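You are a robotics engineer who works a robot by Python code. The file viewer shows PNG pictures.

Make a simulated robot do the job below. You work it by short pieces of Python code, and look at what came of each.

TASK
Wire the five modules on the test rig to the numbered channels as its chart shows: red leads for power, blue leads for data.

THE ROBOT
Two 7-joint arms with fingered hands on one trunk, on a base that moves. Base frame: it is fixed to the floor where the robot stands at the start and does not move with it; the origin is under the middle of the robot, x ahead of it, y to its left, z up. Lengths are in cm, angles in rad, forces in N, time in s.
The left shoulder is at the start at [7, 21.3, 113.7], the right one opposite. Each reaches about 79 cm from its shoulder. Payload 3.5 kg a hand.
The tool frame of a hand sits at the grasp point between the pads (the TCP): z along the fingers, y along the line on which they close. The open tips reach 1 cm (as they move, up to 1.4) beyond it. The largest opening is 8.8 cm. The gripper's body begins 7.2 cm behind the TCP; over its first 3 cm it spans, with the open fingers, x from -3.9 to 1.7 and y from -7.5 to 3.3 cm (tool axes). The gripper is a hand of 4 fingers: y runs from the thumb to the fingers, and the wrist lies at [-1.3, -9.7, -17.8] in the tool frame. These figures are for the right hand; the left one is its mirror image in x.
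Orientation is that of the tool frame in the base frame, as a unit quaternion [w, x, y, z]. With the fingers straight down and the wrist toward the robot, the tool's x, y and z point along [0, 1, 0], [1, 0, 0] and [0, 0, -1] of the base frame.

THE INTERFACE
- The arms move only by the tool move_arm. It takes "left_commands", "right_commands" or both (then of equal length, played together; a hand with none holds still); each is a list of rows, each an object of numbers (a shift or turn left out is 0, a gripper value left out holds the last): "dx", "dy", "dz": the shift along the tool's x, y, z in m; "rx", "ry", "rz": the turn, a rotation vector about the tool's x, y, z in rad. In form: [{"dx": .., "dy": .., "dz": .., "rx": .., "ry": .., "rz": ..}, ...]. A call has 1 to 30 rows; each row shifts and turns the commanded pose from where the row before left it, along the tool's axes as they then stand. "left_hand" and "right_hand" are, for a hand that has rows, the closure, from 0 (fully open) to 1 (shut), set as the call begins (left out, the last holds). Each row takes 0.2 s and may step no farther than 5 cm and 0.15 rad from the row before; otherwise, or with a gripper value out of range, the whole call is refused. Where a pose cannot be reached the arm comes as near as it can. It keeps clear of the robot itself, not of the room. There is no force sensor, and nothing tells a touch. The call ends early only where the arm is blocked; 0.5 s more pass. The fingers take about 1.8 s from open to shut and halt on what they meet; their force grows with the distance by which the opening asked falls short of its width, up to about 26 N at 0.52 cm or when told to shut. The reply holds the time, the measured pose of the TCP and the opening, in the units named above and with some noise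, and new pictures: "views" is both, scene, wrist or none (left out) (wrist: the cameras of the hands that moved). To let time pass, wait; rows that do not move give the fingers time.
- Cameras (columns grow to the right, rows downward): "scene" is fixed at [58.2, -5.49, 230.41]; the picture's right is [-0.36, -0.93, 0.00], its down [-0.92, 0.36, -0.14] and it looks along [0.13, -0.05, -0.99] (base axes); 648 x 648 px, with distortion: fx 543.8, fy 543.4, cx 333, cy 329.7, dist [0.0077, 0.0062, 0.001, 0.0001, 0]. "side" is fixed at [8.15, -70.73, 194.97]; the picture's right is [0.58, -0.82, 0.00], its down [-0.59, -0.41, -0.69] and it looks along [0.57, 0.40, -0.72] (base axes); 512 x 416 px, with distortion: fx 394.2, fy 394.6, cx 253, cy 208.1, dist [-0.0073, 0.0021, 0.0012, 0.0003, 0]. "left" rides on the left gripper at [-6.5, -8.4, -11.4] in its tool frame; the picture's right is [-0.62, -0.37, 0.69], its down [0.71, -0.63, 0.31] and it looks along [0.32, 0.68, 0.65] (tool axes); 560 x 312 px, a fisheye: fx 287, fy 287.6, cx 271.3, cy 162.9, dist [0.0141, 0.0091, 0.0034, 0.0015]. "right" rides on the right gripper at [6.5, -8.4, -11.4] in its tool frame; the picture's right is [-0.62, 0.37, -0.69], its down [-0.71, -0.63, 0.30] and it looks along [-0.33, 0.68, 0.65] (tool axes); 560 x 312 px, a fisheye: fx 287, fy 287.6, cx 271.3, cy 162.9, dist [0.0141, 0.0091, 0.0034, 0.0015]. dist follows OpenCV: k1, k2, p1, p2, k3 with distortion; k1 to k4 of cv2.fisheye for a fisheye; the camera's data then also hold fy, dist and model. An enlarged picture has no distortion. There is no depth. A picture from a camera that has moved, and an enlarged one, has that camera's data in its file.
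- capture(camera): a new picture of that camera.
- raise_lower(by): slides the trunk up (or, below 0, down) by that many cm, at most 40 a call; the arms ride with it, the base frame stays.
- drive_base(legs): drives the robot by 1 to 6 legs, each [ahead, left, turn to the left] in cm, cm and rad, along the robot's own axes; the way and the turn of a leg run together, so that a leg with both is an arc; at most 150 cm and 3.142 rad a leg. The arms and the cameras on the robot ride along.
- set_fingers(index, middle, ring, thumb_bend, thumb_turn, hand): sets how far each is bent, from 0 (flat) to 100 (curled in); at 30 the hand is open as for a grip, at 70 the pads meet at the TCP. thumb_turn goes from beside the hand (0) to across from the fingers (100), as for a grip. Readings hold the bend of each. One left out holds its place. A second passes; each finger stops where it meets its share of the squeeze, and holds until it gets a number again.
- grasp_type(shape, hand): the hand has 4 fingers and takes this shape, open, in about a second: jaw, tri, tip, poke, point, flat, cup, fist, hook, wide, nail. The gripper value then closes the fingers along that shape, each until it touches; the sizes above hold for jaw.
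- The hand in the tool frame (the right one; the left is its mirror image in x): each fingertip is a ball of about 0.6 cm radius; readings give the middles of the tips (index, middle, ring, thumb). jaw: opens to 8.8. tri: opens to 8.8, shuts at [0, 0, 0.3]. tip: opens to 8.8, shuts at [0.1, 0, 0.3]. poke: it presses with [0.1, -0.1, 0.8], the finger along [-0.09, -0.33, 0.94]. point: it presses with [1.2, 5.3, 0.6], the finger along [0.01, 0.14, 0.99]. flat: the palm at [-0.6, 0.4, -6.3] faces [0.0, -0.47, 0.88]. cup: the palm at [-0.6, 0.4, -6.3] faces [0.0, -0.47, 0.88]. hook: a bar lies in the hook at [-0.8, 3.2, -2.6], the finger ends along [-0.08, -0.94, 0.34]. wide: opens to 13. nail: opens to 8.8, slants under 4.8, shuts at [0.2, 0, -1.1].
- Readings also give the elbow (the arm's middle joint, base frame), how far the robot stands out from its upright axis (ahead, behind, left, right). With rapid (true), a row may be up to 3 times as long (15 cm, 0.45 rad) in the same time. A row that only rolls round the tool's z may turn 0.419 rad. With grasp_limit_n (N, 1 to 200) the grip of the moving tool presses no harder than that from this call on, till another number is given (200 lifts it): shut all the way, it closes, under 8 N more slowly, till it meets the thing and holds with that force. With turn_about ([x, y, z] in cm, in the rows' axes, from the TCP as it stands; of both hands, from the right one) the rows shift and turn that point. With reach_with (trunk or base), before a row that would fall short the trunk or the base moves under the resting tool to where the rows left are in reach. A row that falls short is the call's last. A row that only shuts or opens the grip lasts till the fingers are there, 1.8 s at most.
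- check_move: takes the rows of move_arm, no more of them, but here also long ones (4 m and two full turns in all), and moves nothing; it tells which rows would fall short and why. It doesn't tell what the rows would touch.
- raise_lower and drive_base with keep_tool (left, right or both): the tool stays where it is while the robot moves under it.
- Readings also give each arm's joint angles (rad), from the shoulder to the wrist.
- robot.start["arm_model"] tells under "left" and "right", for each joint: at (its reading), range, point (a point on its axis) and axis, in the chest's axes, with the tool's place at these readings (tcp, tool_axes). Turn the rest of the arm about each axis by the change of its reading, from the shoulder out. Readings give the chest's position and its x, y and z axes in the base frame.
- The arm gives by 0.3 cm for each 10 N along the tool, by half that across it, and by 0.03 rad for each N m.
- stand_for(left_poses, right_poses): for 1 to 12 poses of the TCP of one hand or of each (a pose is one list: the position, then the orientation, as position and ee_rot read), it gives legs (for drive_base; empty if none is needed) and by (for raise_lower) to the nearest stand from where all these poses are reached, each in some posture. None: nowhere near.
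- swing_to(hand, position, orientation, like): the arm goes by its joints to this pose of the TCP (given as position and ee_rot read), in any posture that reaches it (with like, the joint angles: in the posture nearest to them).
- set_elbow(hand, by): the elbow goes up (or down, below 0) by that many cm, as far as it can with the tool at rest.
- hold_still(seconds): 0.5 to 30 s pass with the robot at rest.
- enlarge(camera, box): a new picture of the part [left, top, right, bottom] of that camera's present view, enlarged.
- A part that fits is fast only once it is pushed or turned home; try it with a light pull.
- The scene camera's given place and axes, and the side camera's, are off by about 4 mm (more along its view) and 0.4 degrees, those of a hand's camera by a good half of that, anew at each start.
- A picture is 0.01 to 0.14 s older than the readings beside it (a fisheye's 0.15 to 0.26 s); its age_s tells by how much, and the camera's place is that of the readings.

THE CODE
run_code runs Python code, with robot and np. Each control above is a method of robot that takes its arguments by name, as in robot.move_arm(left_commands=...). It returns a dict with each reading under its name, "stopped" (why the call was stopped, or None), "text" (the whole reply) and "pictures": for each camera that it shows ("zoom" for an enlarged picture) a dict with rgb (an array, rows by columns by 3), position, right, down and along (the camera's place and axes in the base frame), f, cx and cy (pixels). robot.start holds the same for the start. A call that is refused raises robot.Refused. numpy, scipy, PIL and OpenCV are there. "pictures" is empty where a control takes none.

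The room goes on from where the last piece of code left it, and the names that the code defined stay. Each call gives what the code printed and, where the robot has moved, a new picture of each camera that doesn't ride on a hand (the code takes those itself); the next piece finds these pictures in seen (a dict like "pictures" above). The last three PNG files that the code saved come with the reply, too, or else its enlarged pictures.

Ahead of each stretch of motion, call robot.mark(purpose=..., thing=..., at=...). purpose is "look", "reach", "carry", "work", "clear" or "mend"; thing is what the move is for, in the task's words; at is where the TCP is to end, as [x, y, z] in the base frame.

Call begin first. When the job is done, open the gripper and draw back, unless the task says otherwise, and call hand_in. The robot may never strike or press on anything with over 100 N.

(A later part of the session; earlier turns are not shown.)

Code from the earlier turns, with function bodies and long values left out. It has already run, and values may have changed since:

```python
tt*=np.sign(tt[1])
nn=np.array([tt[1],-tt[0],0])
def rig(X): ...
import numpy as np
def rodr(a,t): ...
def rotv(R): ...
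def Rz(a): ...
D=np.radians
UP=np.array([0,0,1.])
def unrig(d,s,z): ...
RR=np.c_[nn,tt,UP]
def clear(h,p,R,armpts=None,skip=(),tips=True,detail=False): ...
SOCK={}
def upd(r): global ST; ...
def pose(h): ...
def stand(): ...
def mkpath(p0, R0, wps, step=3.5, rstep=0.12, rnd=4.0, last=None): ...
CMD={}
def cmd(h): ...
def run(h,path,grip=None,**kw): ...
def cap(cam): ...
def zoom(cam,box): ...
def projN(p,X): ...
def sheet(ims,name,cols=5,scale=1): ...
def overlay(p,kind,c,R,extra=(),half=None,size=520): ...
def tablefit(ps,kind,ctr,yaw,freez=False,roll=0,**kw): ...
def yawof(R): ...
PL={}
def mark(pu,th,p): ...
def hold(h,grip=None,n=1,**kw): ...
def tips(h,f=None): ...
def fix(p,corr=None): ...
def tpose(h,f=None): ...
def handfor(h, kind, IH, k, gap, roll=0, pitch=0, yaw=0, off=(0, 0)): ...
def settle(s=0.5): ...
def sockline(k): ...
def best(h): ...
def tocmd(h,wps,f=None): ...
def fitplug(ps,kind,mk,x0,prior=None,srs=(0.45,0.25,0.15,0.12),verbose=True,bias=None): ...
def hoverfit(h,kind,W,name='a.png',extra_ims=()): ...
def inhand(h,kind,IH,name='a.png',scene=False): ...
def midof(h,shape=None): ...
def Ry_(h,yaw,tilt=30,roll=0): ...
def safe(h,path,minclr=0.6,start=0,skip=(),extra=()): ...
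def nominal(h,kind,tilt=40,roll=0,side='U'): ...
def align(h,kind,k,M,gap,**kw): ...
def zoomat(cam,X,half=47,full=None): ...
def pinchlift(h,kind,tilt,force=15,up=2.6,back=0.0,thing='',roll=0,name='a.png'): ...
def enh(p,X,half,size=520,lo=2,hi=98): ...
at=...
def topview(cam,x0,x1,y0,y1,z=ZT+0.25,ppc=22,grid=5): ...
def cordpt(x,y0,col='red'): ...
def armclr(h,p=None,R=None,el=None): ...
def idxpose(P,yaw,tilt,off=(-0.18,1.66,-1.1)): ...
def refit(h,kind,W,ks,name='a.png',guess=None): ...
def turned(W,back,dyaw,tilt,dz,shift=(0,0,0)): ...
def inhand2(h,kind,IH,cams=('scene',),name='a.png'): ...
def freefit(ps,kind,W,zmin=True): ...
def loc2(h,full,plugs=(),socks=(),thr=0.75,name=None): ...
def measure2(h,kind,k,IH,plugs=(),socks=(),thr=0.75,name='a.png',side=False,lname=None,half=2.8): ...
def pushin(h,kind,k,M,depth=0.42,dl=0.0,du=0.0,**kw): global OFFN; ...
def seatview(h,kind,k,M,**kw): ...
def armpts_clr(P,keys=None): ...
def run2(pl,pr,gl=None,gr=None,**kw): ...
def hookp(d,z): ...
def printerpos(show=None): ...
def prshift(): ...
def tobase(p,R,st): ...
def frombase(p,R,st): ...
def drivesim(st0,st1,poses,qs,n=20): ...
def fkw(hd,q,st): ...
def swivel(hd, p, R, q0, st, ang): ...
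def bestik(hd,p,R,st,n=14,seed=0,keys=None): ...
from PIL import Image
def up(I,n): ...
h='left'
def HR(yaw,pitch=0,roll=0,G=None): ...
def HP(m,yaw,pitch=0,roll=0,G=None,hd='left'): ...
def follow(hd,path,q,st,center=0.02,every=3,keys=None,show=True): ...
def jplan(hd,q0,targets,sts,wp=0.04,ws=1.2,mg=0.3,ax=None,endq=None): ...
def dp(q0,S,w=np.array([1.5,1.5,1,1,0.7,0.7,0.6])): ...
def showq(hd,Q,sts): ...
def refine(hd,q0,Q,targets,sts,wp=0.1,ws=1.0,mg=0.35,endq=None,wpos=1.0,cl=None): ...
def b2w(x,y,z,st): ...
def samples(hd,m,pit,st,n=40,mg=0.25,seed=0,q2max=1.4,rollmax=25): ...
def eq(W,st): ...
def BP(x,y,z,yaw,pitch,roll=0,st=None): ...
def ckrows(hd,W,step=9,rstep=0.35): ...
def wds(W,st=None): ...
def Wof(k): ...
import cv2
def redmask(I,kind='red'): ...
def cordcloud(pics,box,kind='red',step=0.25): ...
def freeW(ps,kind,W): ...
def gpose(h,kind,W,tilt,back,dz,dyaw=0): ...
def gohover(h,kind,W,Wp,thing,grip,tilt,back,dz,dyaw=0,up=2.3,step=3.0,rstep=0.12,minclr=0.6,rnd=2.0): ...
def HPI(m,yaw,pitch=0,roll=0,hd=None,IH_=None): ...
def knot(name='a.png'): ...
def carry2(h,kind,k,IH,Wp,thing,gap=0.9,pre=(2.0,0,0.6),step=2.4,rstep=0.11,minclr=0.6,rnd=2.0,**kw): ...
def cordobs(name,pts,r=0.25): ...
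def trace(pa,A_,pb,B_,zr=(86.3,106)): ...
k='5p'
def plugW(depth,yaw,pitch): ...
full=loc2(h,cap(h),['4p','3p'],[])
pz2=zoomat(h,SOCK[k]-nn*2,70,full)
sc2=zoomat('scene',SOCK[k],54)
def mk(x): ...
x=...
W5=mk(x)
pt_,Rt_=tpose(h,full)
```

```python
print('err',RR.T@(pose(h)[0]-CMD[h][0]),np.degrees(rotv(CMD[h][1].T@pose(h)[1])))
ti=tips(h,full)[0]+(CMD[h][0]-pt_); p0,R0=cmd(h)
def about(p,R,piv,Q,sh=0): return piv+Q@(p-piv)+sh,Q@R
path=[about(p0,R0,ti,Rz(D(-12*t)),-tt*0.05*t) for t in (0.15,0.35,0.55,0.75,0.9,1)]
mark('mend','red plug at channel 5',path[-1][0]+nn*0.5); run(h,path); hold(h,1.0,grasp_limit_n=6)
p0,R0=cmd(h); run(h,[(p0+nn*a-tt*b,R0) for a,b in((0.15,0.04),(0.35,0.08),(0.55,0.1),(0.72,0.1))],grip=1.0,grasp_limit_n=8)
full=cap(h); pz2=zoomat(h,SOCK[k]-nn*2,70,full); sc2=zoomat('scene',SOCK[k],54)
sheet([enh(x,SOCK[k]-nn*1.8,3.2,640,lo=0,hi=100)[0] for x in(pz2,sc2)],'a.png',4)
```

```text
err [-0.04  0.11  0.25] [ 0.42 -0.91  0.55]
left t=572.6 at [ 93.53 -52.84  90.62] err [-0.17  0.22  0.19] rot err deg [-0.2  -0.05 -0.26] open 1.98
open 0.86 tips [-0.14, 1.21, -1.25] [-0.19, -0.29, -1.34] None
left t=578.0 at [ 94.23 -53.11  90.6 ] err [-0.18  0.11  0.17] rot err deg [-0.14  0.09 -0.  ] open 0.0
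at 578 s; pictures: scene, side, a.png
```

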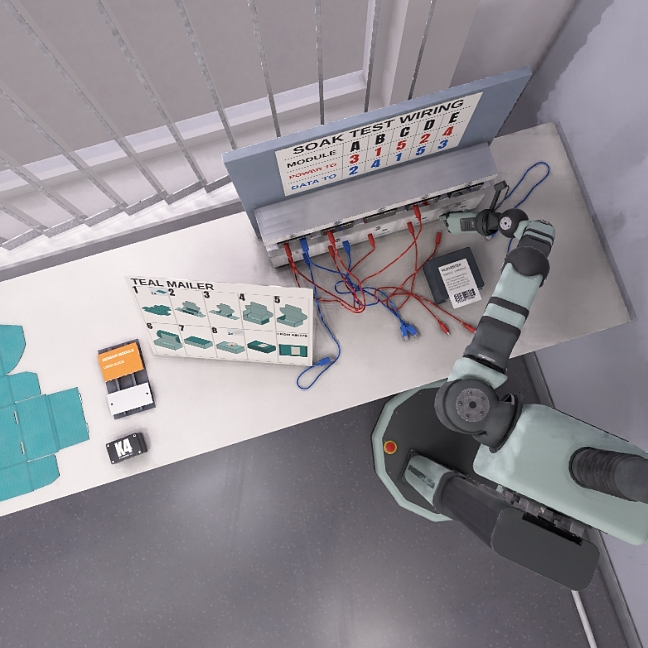

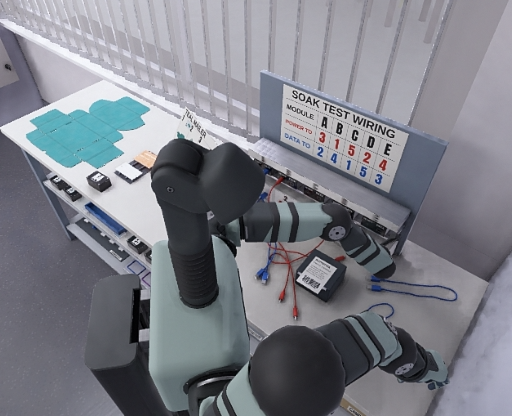

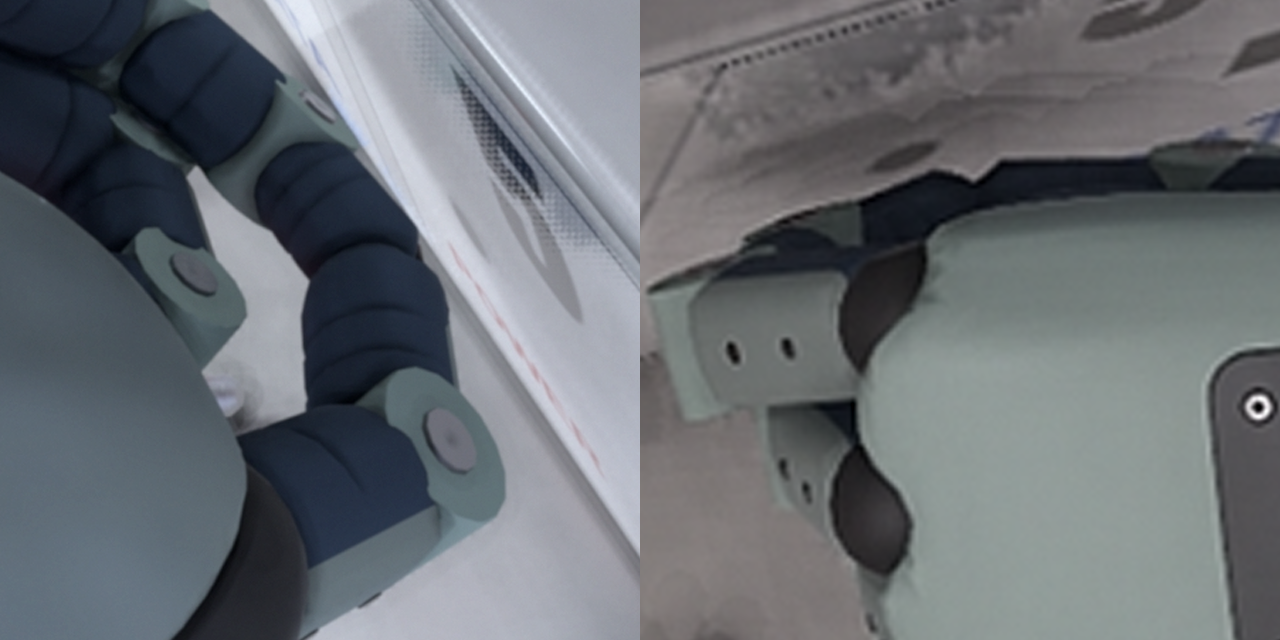

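```python
ps=cap('scene'); c=at(ps,(438,238),86.78); print(c); sc=zoomat('scene',c,54); sd_=zoomat('side',c,43)
W=tablefit([sc],'red',c,D(-30)); print(rig(W[0]))
sheet([overlay(sc,'red',*W,size=640,half=7),sd_['rgb']],'a.png',2); Image.fromarray(topview('scene',52,103,-62,2,ppc=18)).save('b.png')
for tl in (20,24,28):
    for dy in (-10,-1.5): print(tl,dy,clear(h,*gpose(h,'red',W,tl,2.1,-0.05,dy),detail=True,tips=False))
```

```text
[ 90.26 -48.59  86.78]
fit n [74] med|r| 0.021 inl 0.88
red centre [ 90.3  -48.66  86.78] yaw -35.6 pitch 0.0
[  3.99 -41.04  86.78]
20 -10 {'table': 0.3, 'rig': 3.2, 'printer': -1.2, 'label': -0.8, 'plug4p': 3.1}
20 -1.5 {'table': 0.3, 'rig': 3.6, 'printer': -1.4, 'label': -0.8, 'plug4p': 3.1}
24 -10 {'table': 0.3, 'rig': 3.3, 'printer': -1.6, 'label': -1.3, 'plug4p': 3.1}
24 -1.5 {'table': 0.3, 'rig': 3.7, 'printer': -1.8, 'label': -1.2, 'plug4p': 3.0}
28 -10 {'table': 0.3, 'rig': 3.4, 'printer': -1.9, 'label': -1.1, 'plug4p': 3.0}
28 -1.5 {'table': 0.3, 'rig': 3.8, 'printer': -2.2, 'label': -1.1, 'plug4p': 3.0}
at 578 s; pictures: a.png, b.png
```

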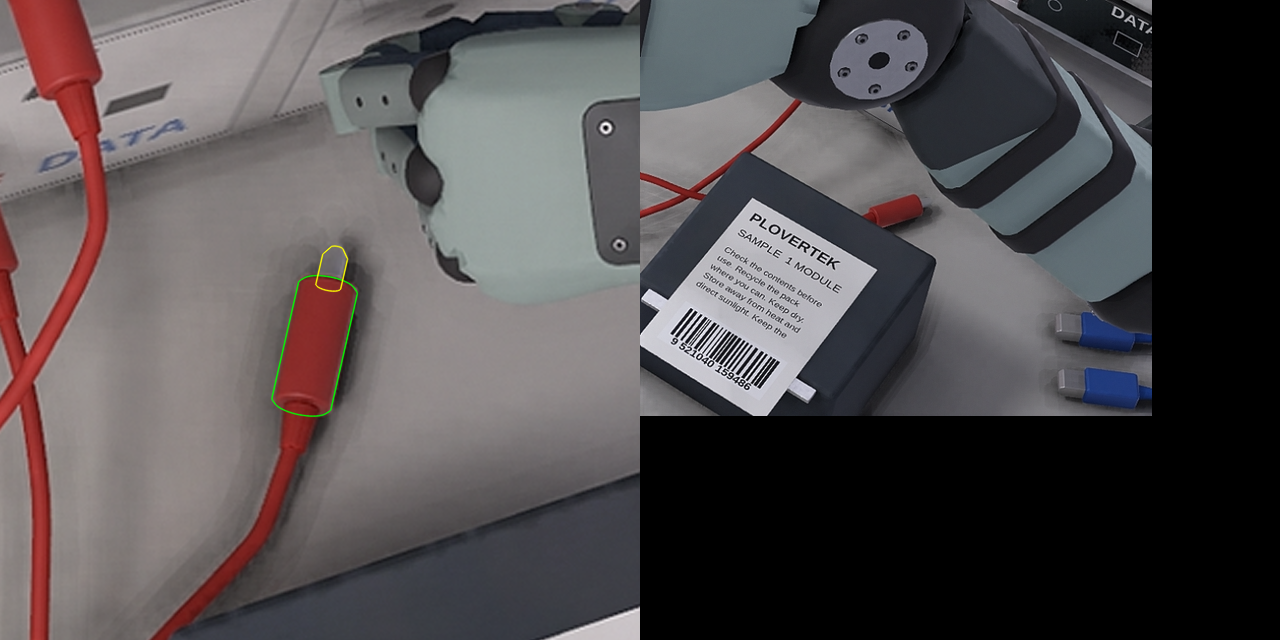

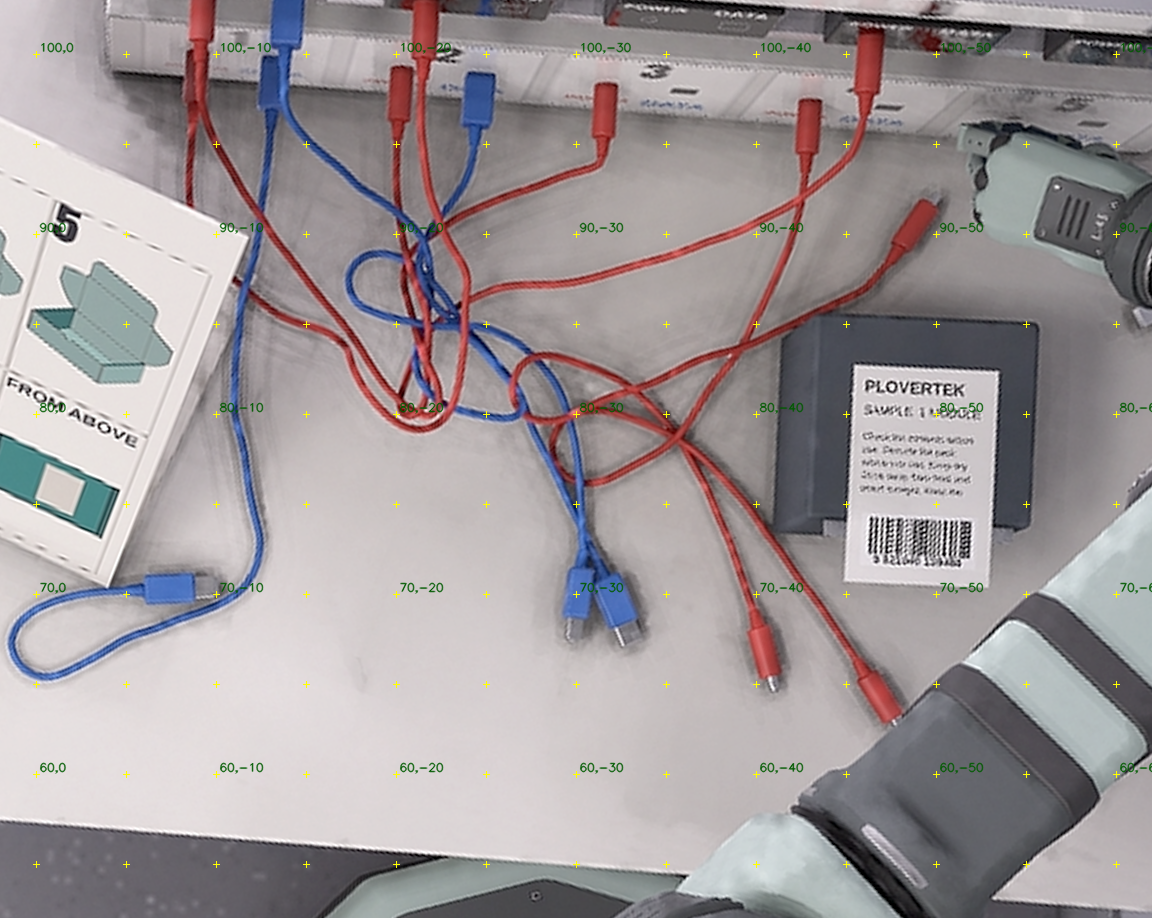

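```python
PL['r3b']=W
def gp2(W,tilt,back,dz,dyaw=0,roll=0,hd='left'):
    R=HR(np.degrees(yawof(W[1]))+dyaw,0,roll,G=Ry_(hd,0,tilt)); m=W[0]-W[1][:,0]*back+UP*dz; return m-R@midof(hd),R
for tl in (4,8,12,16):
    for dy in (-20,0,15,30):
        for ro in (0,-6):
            c_=clear(h,*gp2(W,tl,2.0,-0.05,dy,ro),detail=True,tips=False); print(tl,dy,ro,{a:b for a,b in c_.items() if b<2.5})
```

```text
4 -20 0 {'table': 0.3, 'rig': 2.3, 'printer': 0.6, 'label': 1.0}
4 -20 -6 {'table': 0.1, 'rig': 2.1, 'printer': 1.2, 'label': 2.0, 'plug4p': 2.4}
4 0 0 {'table': 0.3, 'printer': 0.6, 'label': 1.7}
4 0 -6 {'table': 0.1, 'printer': 1.1, 'label': 2.4}
4 15 0 {'table': 0.3, 'rig': 2.2, 'printer': 0.8, 'label': 2.4}
4 15 -6 {'table': 0.1, 'printer': 1.1, 'rigtop': 1.8, 'mod4': 1.6}
4 30 0 {'table': 0.3, 'rig': 0.9, 'printer': 1.1, 'rigtop': 0.8, 'mod4': 1.3}
4 30 -6 {'table': 0.1, 'rig': 1.8, 'printer': 1.1, 'rigtop': -0.1, 'mod4': 0.4}
8 -20 0 {'table': 0.3, 'rig': 2.3, 'printer': 0.3, 'label': 0.6}
8 -20 -6 {'table': 0.1, 'rig': 2.2, 'printer': 0.9, 'label': 1.5, 'plug4p': 2.4}
8 0 0 {'table': 0.3, 'printer': 0.1, 'label': 1.1}
8 0 -6 {'table': 0.1, 'printer': 0.5, 'label': 1.8}
8 15 0 {'table': 0.3, 'printer': 0.2, 'label': 1.7}
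8 15 -6 {'table': 0.1, 'printer': 0.5, 'label': 2.3, 'rigtop': 2.4, 'mod4': 2.1}
8 30 0 {'table': 0.3, 'rig': 1.4, 'printer': 0.6, 'rigtop': 0.9, 'mod4': 1.1}
8 30 -6 {'table': 0.1, 'rig': 2.3, 'printer': 0.6, 'rigtop': 0.3, 'mod4': 0.3}
12 -20 0 {'table': 0.3, 'rig': 2.4, 'printer': -0.1, 'label': 0.1}
12 -20 -6 {'table': 0.1, 'rig': 2.3, 'printer': 0.4, 'label': 1.0, 'plug4p': 2.4}
12 0 0 {'table': 0.3, 'printer': -0.4, 'label': 0.5}
12 0 -6 {'table': 0.1, 'printer': 0.0, 'label': 1.2}
12 15 0 {'table': 0.3, 'printer': -0.4, 'label': 1.1}
12 15 -6 {'table': 0.1, 'printer': -0.1, 'label': 1.6}
12 30 0 {'table': 0.3, 'rig': 2.1, 'printer': 0.0, 'label': 2.1, 'rigtop': 1.3, 'mod4': 1.3}
12 30 -6 {'table': 0.1, 'printer': 0.1, 'label': 2.4, 'rigtop': 1.0, 'mod4': 0.7}
16 -20 0 {'table': 0.3, 'printer': -0.4, 'label': -0.4}
16 -20 -6 {'table': 0.1, 'rig': 2.4, 'printer': -0.0, 'label': 0.5, 'plug4p': 2.4}
16 0 0 {'table': 0.3, 'printer': -1.0, 'label': -0.1}
16 0 -6 {'table': 0.1, 'printer': -0.5, 'label': 0.6}
16 15 0 {'table': 0.3, 'printer': -0.9, 'label': 0.4}
16 15 -6 {'table': 0.1, 'printer': -0.7, 'label': 0.9}
16 30 0 {'table': 0.3, 'printer': -0.6, 'label': 1.4, 'rigtop': 2.0, 'mod4': 1.8}
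16 30 -6 {'table': 0.1, 'printer': -0.5, 'label': 1.6, 'rigtop': 1.8, 'mod4': 1.4}
at 578 s; pictures: none, as the robot has not moved
```

```python
st=stand(); gq=gp2(W,6,2.15,-0.08,-3,-3); print(clear(h,*gq,detail=True,tips=False),bestik(h,*gq,st,n=8)[:1])
def fakeIH(tl,yw): 
    c,R=nominal(h,'red',tl); m=midof(h); R=R@Rz(D(yw)); return m+R[:,0]*2.1,R
for tl in (12,20):
  for ro in (15,22,30):
    s_=handfor(h,'red',fakeIH(tl,-8),k,-1.3,pitch=-3,yaw=-3,roll=ro); b=[x for x in bestik(h,*s_,st,n=8) if x[1][6]>0.5]; b2=[x for x in bestik(h,*s_,(30,-42,-0.8,st[3]),n=8) if x[1][6]>0.5]
    print(tl,ro,{a:b_ for a,b_ in clear(h,*s_,detail=True).items() if b_<3},wds([s_]),b[0][:2] if b else None,b2[0][0] if b2 else None)
sc=zoom('scene',[440,150,520,230]); P=[unrig(0,s,z) for s in(-53.5,) for z in(86.2,96.15,100.2,107.85)]; I=sc['rgb'].copy()
for p in P+[unrig(-0.5,-53.5,107.85),unrig(-8.7,-53.5,107.85)]: cv2.circle(I,tuple(int(x) for x in projN(fix(sc),p)),4,(255,255,0),1)
Image.fromarray(I).save('a.png')
```

```text
{'table': 0.2, 'rig': 3.1, 'printer': 0.5, 'label': 1.5, 'rigtop': 5.5, 'mod4': 5.2, 'plug4p': 3.2} [(0.57, array([ 1.69,  0.17,  0.2 ,  1.38,  0.82, -0.12,  1.38]), array([ 73., -46., 129.]), (2.0, 'printer'))]
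12 15 {'rig': 0.7, 'rigtop': 0.6, 'mod4': 2.4} [59.0] (0.16, array([ 1.19, -0.07, -0.78,  0.19,  0.22, -1.59,  2.38])) 0.26
12 22 {'rig': 0.7, 'rigtop': 1.9, 'mod4': 2.9} [61.0] None 0.27
12 30 {'rig': 0.7} [63.0] None 0.16
20 15 {'rig': 0.8, 'rigtop': 1.6} [58.0] (0.25, array([ 1.16, -0.15, -0.81,  0.29,  0.6 , -1.47,  2.16])) 0.24
20 22 {'rig': 0.8, 'rigtop': 2.7} [60.0] None 0.21
20 30 {'rig': 0.7} [62.0] None 0.23
at 578 s; pictures: a.png
```

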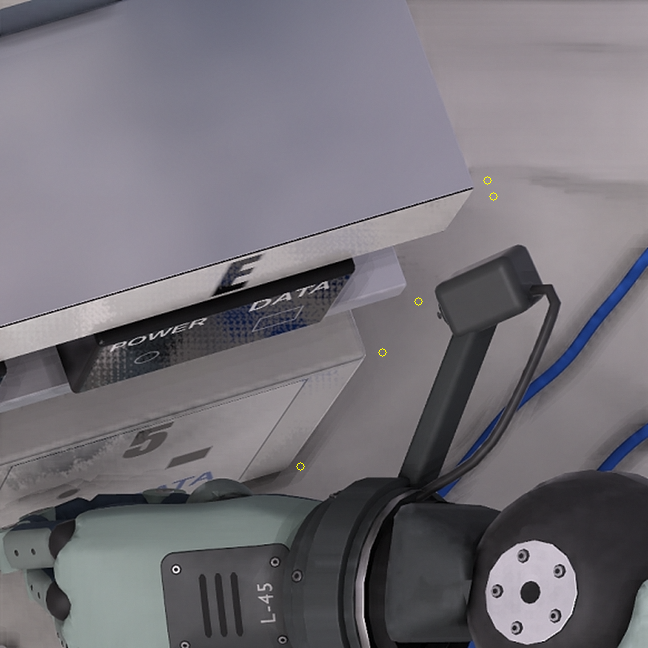

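```python
s_=handfor(h,'red',fakeIH(20,-8),k,-1.5,pitch=-3,yaw=-3,roll=13); print(clear(h,*s_,detail=True))
for st_ in [st,st[:3]+(122,),st[:3]+(116,),(28.5,-41,-0.8,127.6),(28.5,-40.5,-0.82,122)]:
    b=[x for x in bestik(h,*s_,st_,n=10) if x[1][6]>0.5]; print(st_,b[0] if b else None,wds([s_],st_),rig(np.array([st_[0],st_[1],0]))[0])
print(clear('right',*best('right'),detail=True),best('right')[0])
print(ckrows(h,[(s_[0]-nn*2,s_[1]),s_]))
```

```text
{'table': 3.9, 'rig': 0.6, 'printer': 4.0, 'rigtop': 1.2, 'mod4': 3.3}
(28.98, -37.96, -0.798, 128.04) (0.25, array([ 1.17, -0.15, -0.75,  0.29,  0.68, -1.43,  2.09]), array([ 66., -49., 115.]), (3.9, 'rigtop')) [58.0] 67.1565234285452
(28.98, -37.96, -0.798, 122) (0.22, array([ 1.22, -0.16, -0.77,  0.25,  1.14, -1.49,  1.59]), array([ 66., -49., 110.]), (3.9, 'rigtop')) [55.0] 67.1565234285452
(28.98, -37.96, -0.798, 116) (0.17, array([ 1.49, -0.23, -0.47,  0.58,  1.29, -1.23,  1.46]), array([ 65., -53., 111.]), (3.9, 'rigtop')) [54.0] 67.1565234285452
(28.5, -41, -0.8, 127.6) (0.26, array([ 1.22, -0.15, -0.54,  0.42,  1.  , -1.21,  1.8 ]), array([ 65., -52., 115.]), (3.9, 'rigtop')) [56.0] 67.39383674221872
(28.5, -40.5, -0.82, 122) (0.24, array([ 1.5 , -0.16, -0.3 ,  0.76,  1.11, -1.  ,  1.73]), array([ 66., -55., 117.]), (3.9, 'rigtop')) [54.0] 67.43350348394863
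{'wall': 4.9} [ 49.4  -79.03 118.01]
(2, 'every row is in reach')
at 578 s; pictures: scene, side
```

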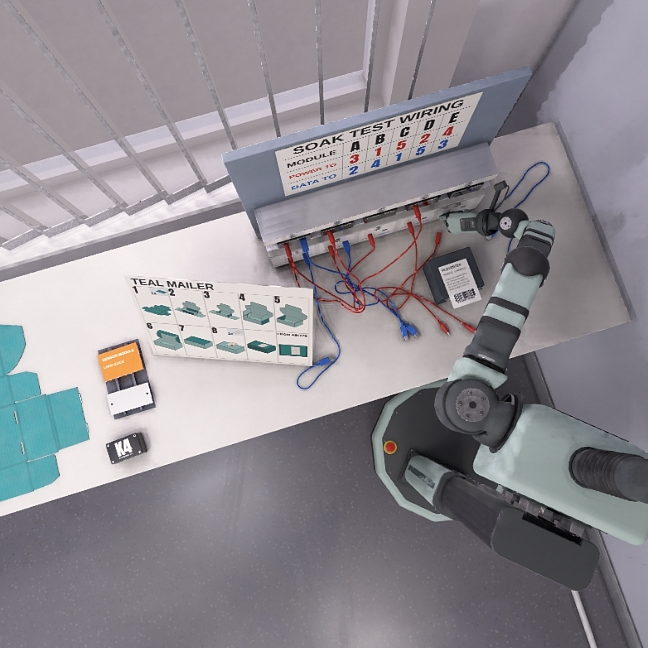

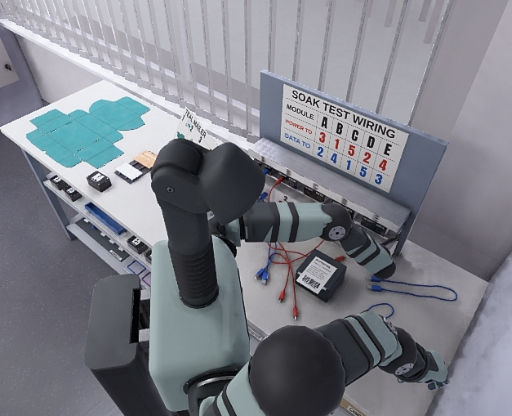

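```python
GP=dict(tilt=7,back=2.15,dz=-0.08,dyaw=-3,roll=-2); g,G=gp2(W,**GP)
pb,Rb=best(h); Wp=[(pb-nn*2.0+UP*0.5+tt*0.8,Ry_(h,-22,24)),(g+UP*3.6+nn*0.6,G),(g+UP*2.2+nn*0.3,G)]
path=mkpath(*cmd(h),tocmd(h,Wp),step=1.2,rstep=0.1,rnd=1); safe(h,path,minclr=0.35,extra=tocmd(h,[(g,G)]))
mark('mend','fallen red plug for channel 5',g); run(h,path,grip=0.78,grasp_limit_n=5); settle()
W,full=hoverfit(h,'red',W,extra_ims=[zoomat('side',W[0],43)['rgb'],zoomat('scene',W[0],54)['rgb']])
```

```text
left 10 rows; worst clr (0.84, 'rig', 0) min margin 0.36 max err 0.00 q [ 1.75  0.17  0.2   1.42  0.85 -0.12  1.39] elbow [ 72.83 -45.99 130.47]
every row is in reach
left t=580.3 at [ 89.99 -48.1   87.66] err [-0.07  0.29  0.08] rot err deg [-0.18  0.03 -0.14] open 1.84
fit n [52] med|r| 0.001 inl 1.00
camera shift [ 0.04 -0.02 -0.07] prior [-0.    0.06 -0.05] dyaw 0.8 tips in plug frame [array([-1.62,  1.73,  1.94]), array([-1.83, -1.34,  2.14])]
at 581 s; pictures: scene, side, a.png
```

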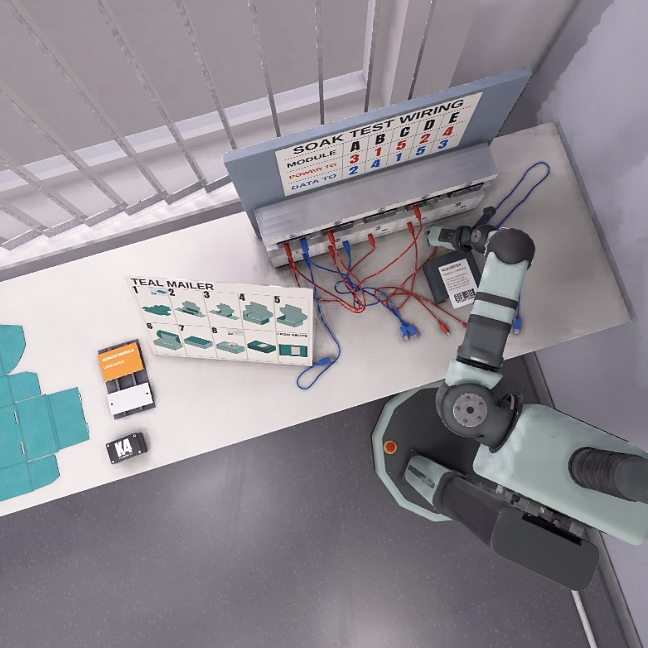

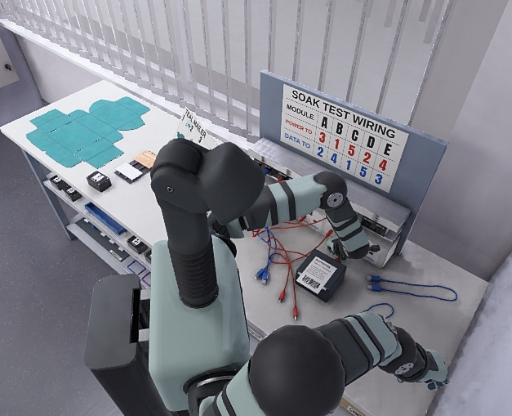

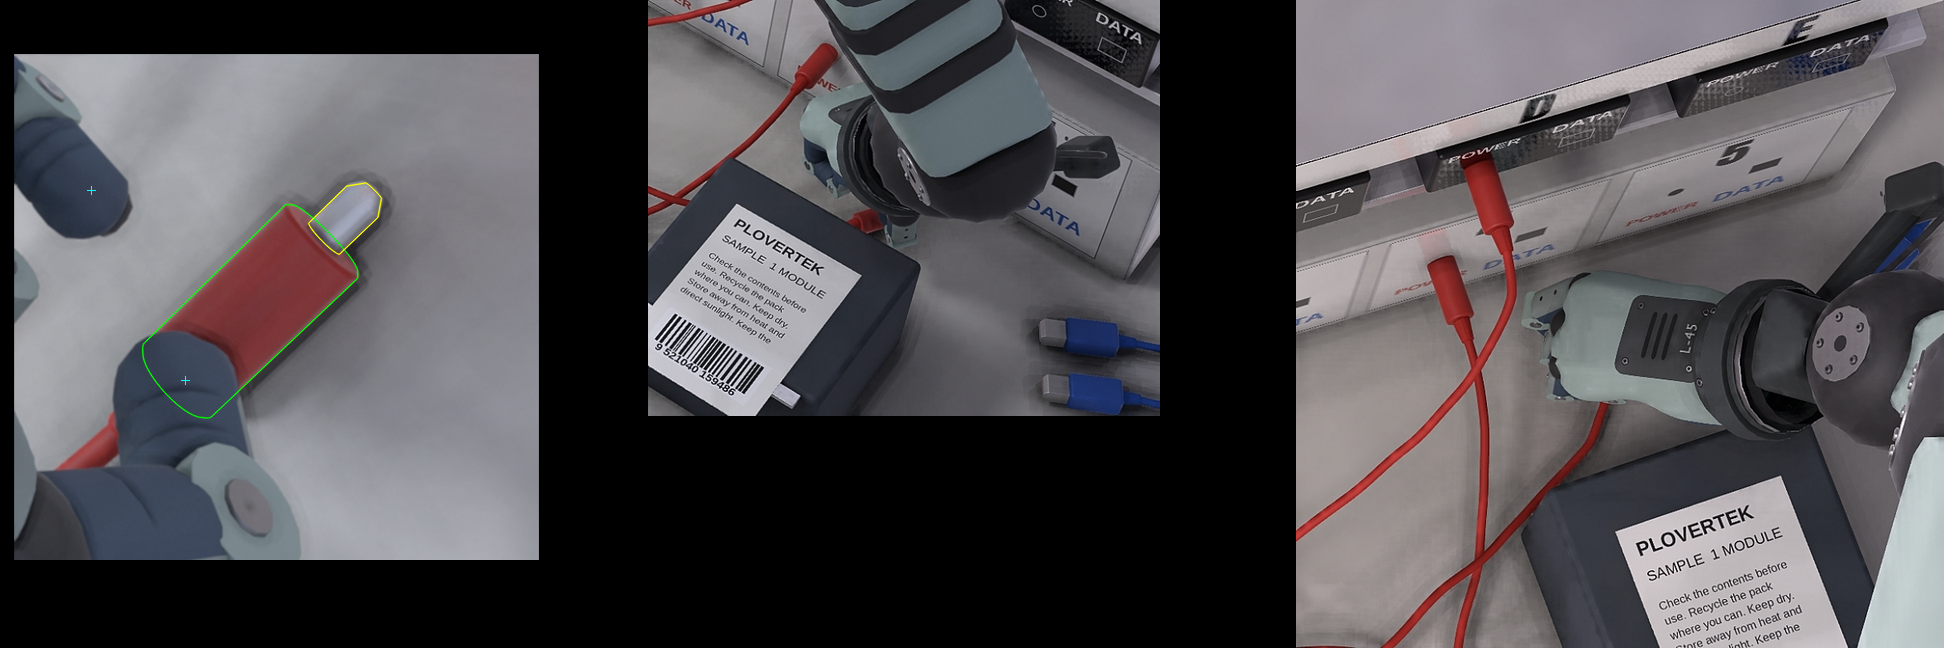

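```python
GP=dict(tilt=7,back=2.25,dz=-0.1,dyaw=-3,roll=-1); g,G=gp2(W,**GP); print(clear(h,g,G,detail=True,tips=False))
wps=tocmd(h,[(g+UP*1.3,G),(g,G)],full); run(h,mkpath(*cmd(h),wps[:1],step=1.0)+mkpath(*wps[0],wps[1:],step=0.6))
IH=pinchlift(h,'red',7,force=14,up=2.6,back=-0.8,thing='red lead to channel 5'); print(prshift())
```

```text
{'table': 0.3, 'rig': 3.3, 'printer': 0.1, 'label': 1.1, 'rigtop': 5.9, 'mod4': 5.6, 'plug4p': 3.2}
left t=582.5 at [ 89.51 -48.09  85.53] err [-0.08  0.25  0.14] rot err deg [-0.28 -0.35  0.08] open 1.86
open 0.93 tips [-0.26, 0.87, -1.14] [-0.14, -1.11, -1.19] None
left t=585.3 at [ 90.2  -48.09  88.17] err [-0.19  0.32  0.18] rot err deg [-0.28 -0.35  0.08] open 0.74
fit n [56] med|r| 0.002 inl 0.96
in hand: pinch at [-2.24  0.   -0.26] tilt 13.0 yaw -1.2 roll -0.1 bias -0.004
printer shift (toward me, left, score) at its left and right: [(np.float64(4.28), np.float64(-0.32), 0.93), (np.float64(-3.04), np.float64(9.4), 0.64)]
None
at 586 s; pictures: scene, side, a.png
```

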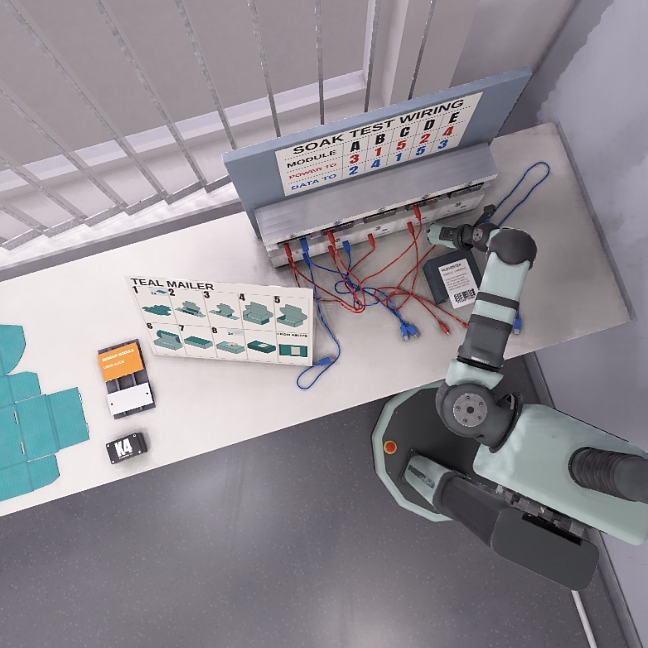

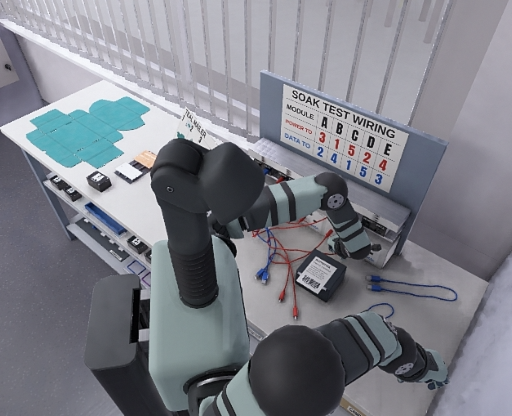

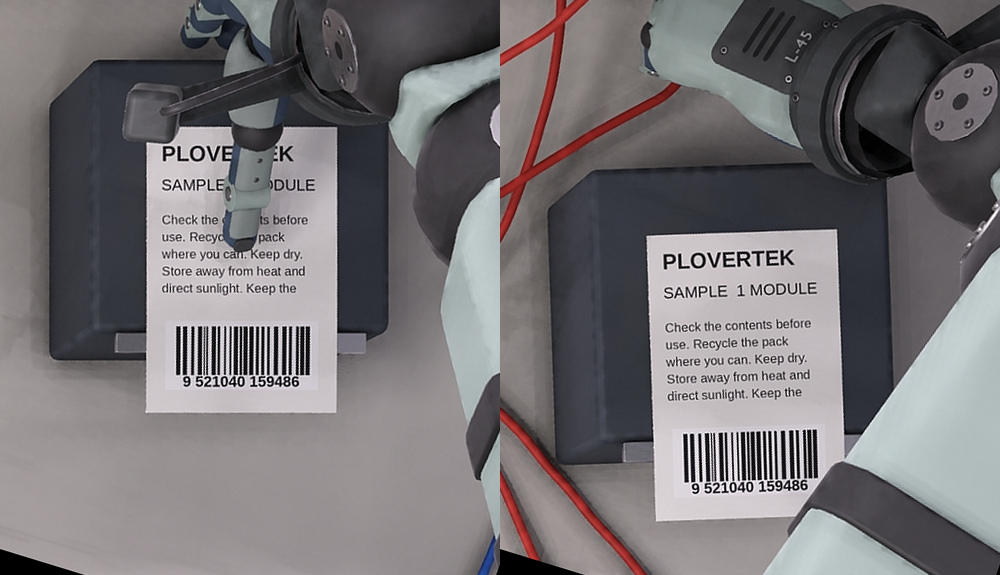

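```python
def HT(m,yaw,tilt,roll=0,hd='left'): return HP(m,yaw,0,roll,G=Ry_(hd,0,tilt),hd=hd)
Wp=[HT((90.8,-50.5,91.3),-50,20),HT((90.8,-53,92.2),-60,32),HT((90.6,-55.5,92.2),-62,34)]
path=mkpath(*cmd(h),tocmd(h,Wp),step=1.2,rstep=0.1,rnd=1.5); safe(h,path,minclr=0.4)
mark('carry','red lead to channel 5',path[-1][0]); run(h,path,grip=1.0,grasp_limit_n=13); settle()
IH1,I=inhand(h,'red',fakeIH(18,-3),name=None)
sheet([I,zoomat('scene',np.array([88,-48,90.]),54)['rgb'],zoomat('side',np.array([88,-48,90.]),43)['rgb']],'a.png',3)
```

```text
left 10 rows; worst clr (1.04, 'rig', 9) min margin 0.55 max err 0.00 q [1.79 0.32 0.34 1.67 0.74 0.65 1.3 ] elbow [ 74.9  -42.6  131.73]
every row is in reach
left t=588.2 at [ 90.94 -56.1   91.09] err [-0.04  0.14  0.12] rot err deg [-0.33  0.15  0.17] open 0.76
fit n [58] med|r| 0.002 inl 0.91
in hand: pinch at [-2.31 -0.02 -0.28] tilt 14.4 yaw 2.1 roll 0.0 bias -0.009
at 589 s; pictures: scene, side, a.png
```

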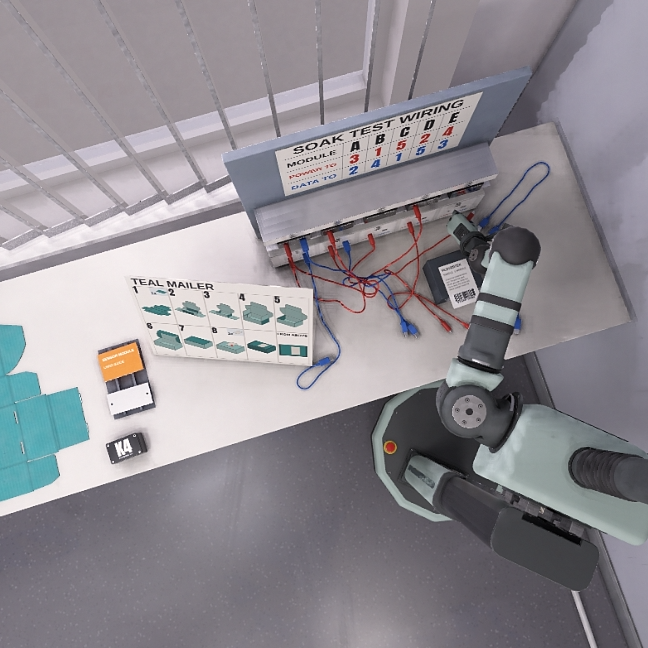

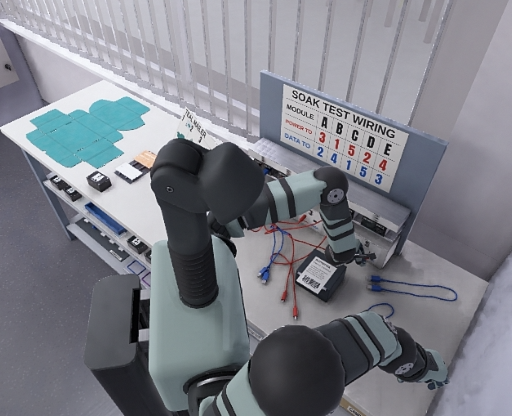

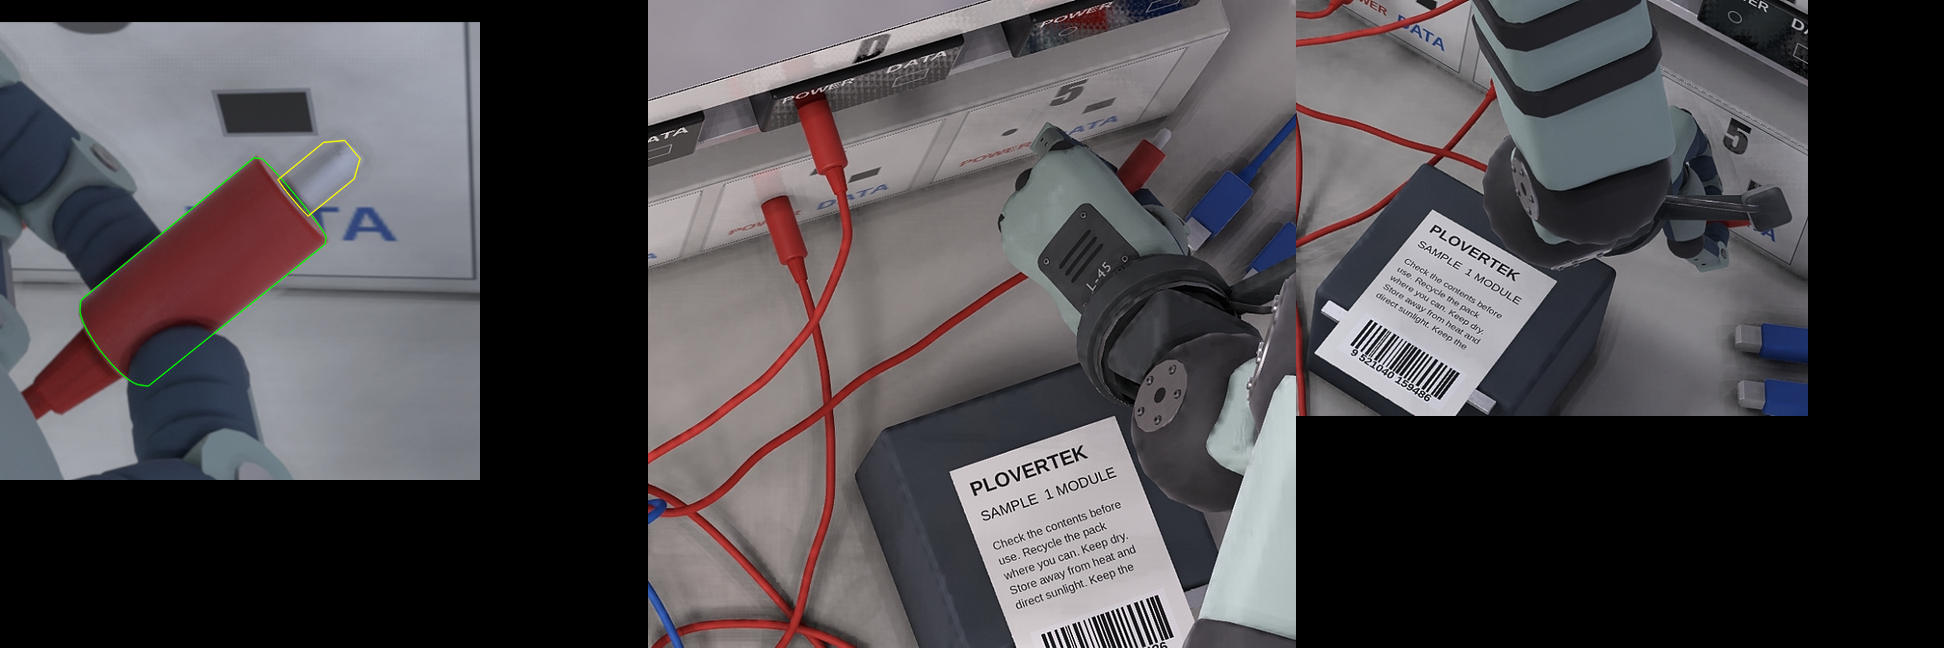

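```python
IHx=inhand2(h,'red',IH1,cams=('scene',),name='b.png'); IH=IHx if isinstance(IHx[0],np.ndarray) and IHx[0].shape==(3,) else IHx[0]
IHg=(midof(h)+Rz(0)@(IH[1]@Rz(D(-5)))@(IH[1].T@(IH[0]-midof(h))),IH[1]@Rz(D(-5)))   # expect the cord to turn it a little
KW=dict(pitch=-6,yaw=-3,roll=14)
t=handfor(h,'red',IHg,k,0.9,**KW); print(clear(h,*t,detail=True),clear(h,*handfor(h,'red',IHg,k,-1.3,**KW),detail=True))
path=mkpath(*cmd(h),tocmd(h,[HT((90.8,-53.8,92.0),-35,27,7),(t[0]-nn*0.6+UP*0.3,t[1]),t]),step=1.2,rstep=0.11,rnd=0.8)
safe(h,path,minclr=0.5,extra=[(path[-1][0]+nn*2.6,path[-1][1])])
mark('carry','red lead to channel 5',t[0]); run(h,path,grip=1.0,grasp_limit_n=18); settle()
KM=dict(plugs=['4p','3p'],socks=['5p','4d'])
M=measure2(h,'red',k,IHg,**KM)
```

```text
fit n [59, 35] med|r| 0.008 inl 0.90
in hand: pinch at [-2.31 -0.06 -0.22] tilt 13.6 yaw 1.5 roll 0.0 bias -0.006
{'table': 3.5, 'rig': 3.3, 'printer': 1.9, 'label': 4.2, 'rigtop': 1.9, 'mod4': 4.3} {'table': 3.5, 'rig': 1.1, 'printer': 3.8, 'rigtop': 1.3, 'mod4': 3.4}
left 13 rows; worst clr (1.18, 'rig', 0) min margin 0.15 max err 0.00 q [ 1.24 -0.23 -0.57  0.49  0.91 -1.26  1.86] elbow [ 64.15 -50.99 116.41]
every row is in reach
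left t=592.4 at [ 91.41 -51.66  89.62] err [-0.12  0.32  0.15] rot err deg [-0.11 -0.32  0.07] open 0.63
loc2 [('4p', 59, 0.023), ('3p', 60, 0.018), ('5p', array([-0.01, -0.02])), ('4d', array([0.03, 0.04]))] shift [0.01 0.07 0.02] rot [ 0.06 -0.15  0.02]
wrist tip vs 5p : depth -0.73 left 0.31 up 0.38 | yaw 2.2 pitch 7.2 roll 13.4 | face gap 1.60
fit n [57, 43] med|r| 0.005 inl 0.93
in hand: pinch at [-2.33 -0.08 -0.28] tilt 12.0 yaw 0.3 roll -0.0 bias -0.004
both  tip vs 5p : depth -0.75 left 0.26 up 0.42 | yaw 0.2 pitch 8.8 roll 13.7 | face gap 1.62
at 593 s; pictures: scene, side, b.png, a.png
```

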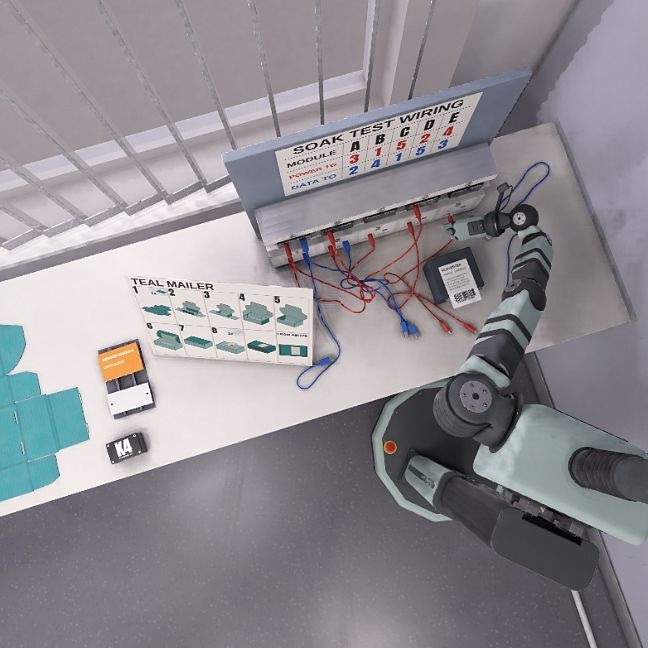

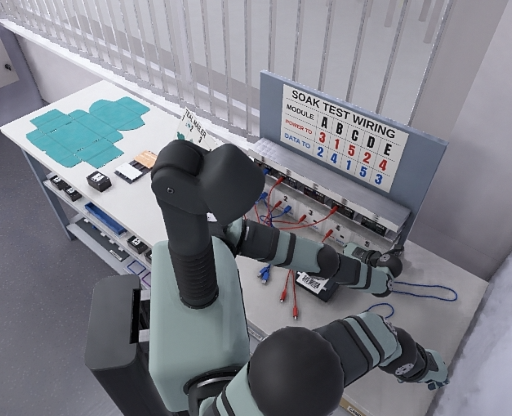

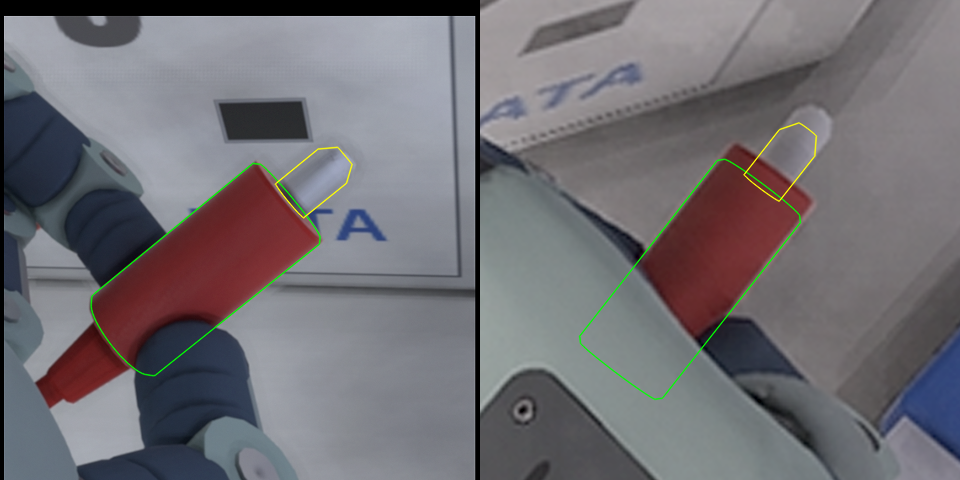

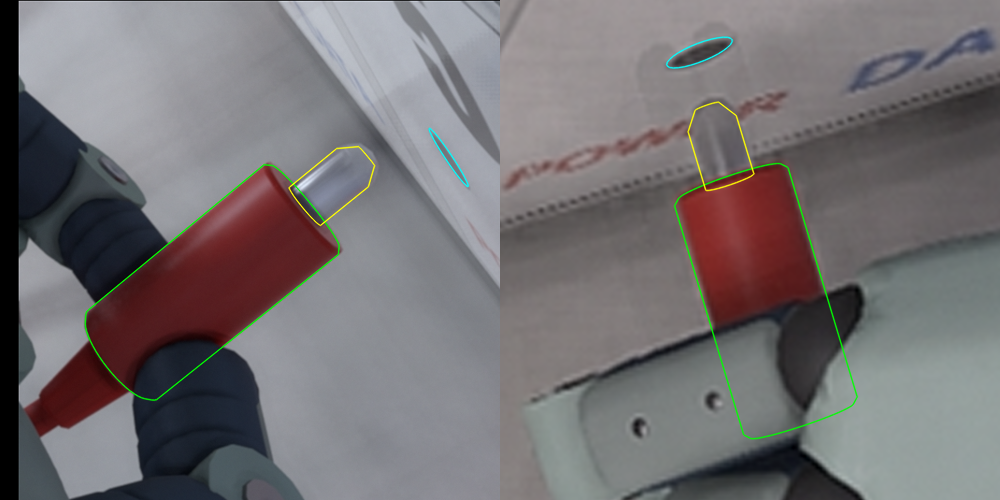

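```python
print(clear(h,*handfor(h,'red',M['IHb'],k,-1.3,pitch=-5.5,yaw=-1.5,roll=15),detail=True))
align(h,'red',k,M,0.22,pitch=-5.5,yaw=-1.5,roll=15)
KM=dict(plugs=['4p','3p','2d'],socks=[])
M=measure2(h,'red',k,M['IHb'],**KM); print(ST['left_joint angles'])
```

```text
{'table': 3.4, 'rig': 1.3, 'printer': 4.1, 'rigtop': 1.5, 'mod4': 3.5}
seated clr {'table': 3.4, 'rig': 1.7, 'printer': 3.7, 'rigtop': 1.7, 'mod4': 3.8}
left t=594.1 at [ 91.89 -51.84  89.48] err [-0.06  0.32  0.26] rot err deg [-0.13 -0.02  0.32] open 0.63
loc2 [('4p', 58, 0.016), ('3p', 60, 0.021), ('2d', 60, 0.027)] shift [-0.01  0.    0.02] rot [-0.03  0.04  0.06]
wrist tip vs 5p : depth -0.29 left 0.16 up -0.02 | yaw -0.1 pitch 4.5 roll 14.7 | face gap 1.16
fit n [55, 36] med|r| 0.005 inl 0.96
in hand: pinch at [-2.35 -0.02 -0.35] tilt 11.0 yaw -0.4 roll -0.0 bias -0.008
both  tip vs 5p : depth -0.30 left 0.03 up 0.08 | yaw -2.2 pitch 6.1 roll 14.9 | face gap 1.18
[1.236, -0.218, -0.604, 0.452, 0.899, -1.309, 1.782]
at 595 s; pictures: scene, side, a.png
```

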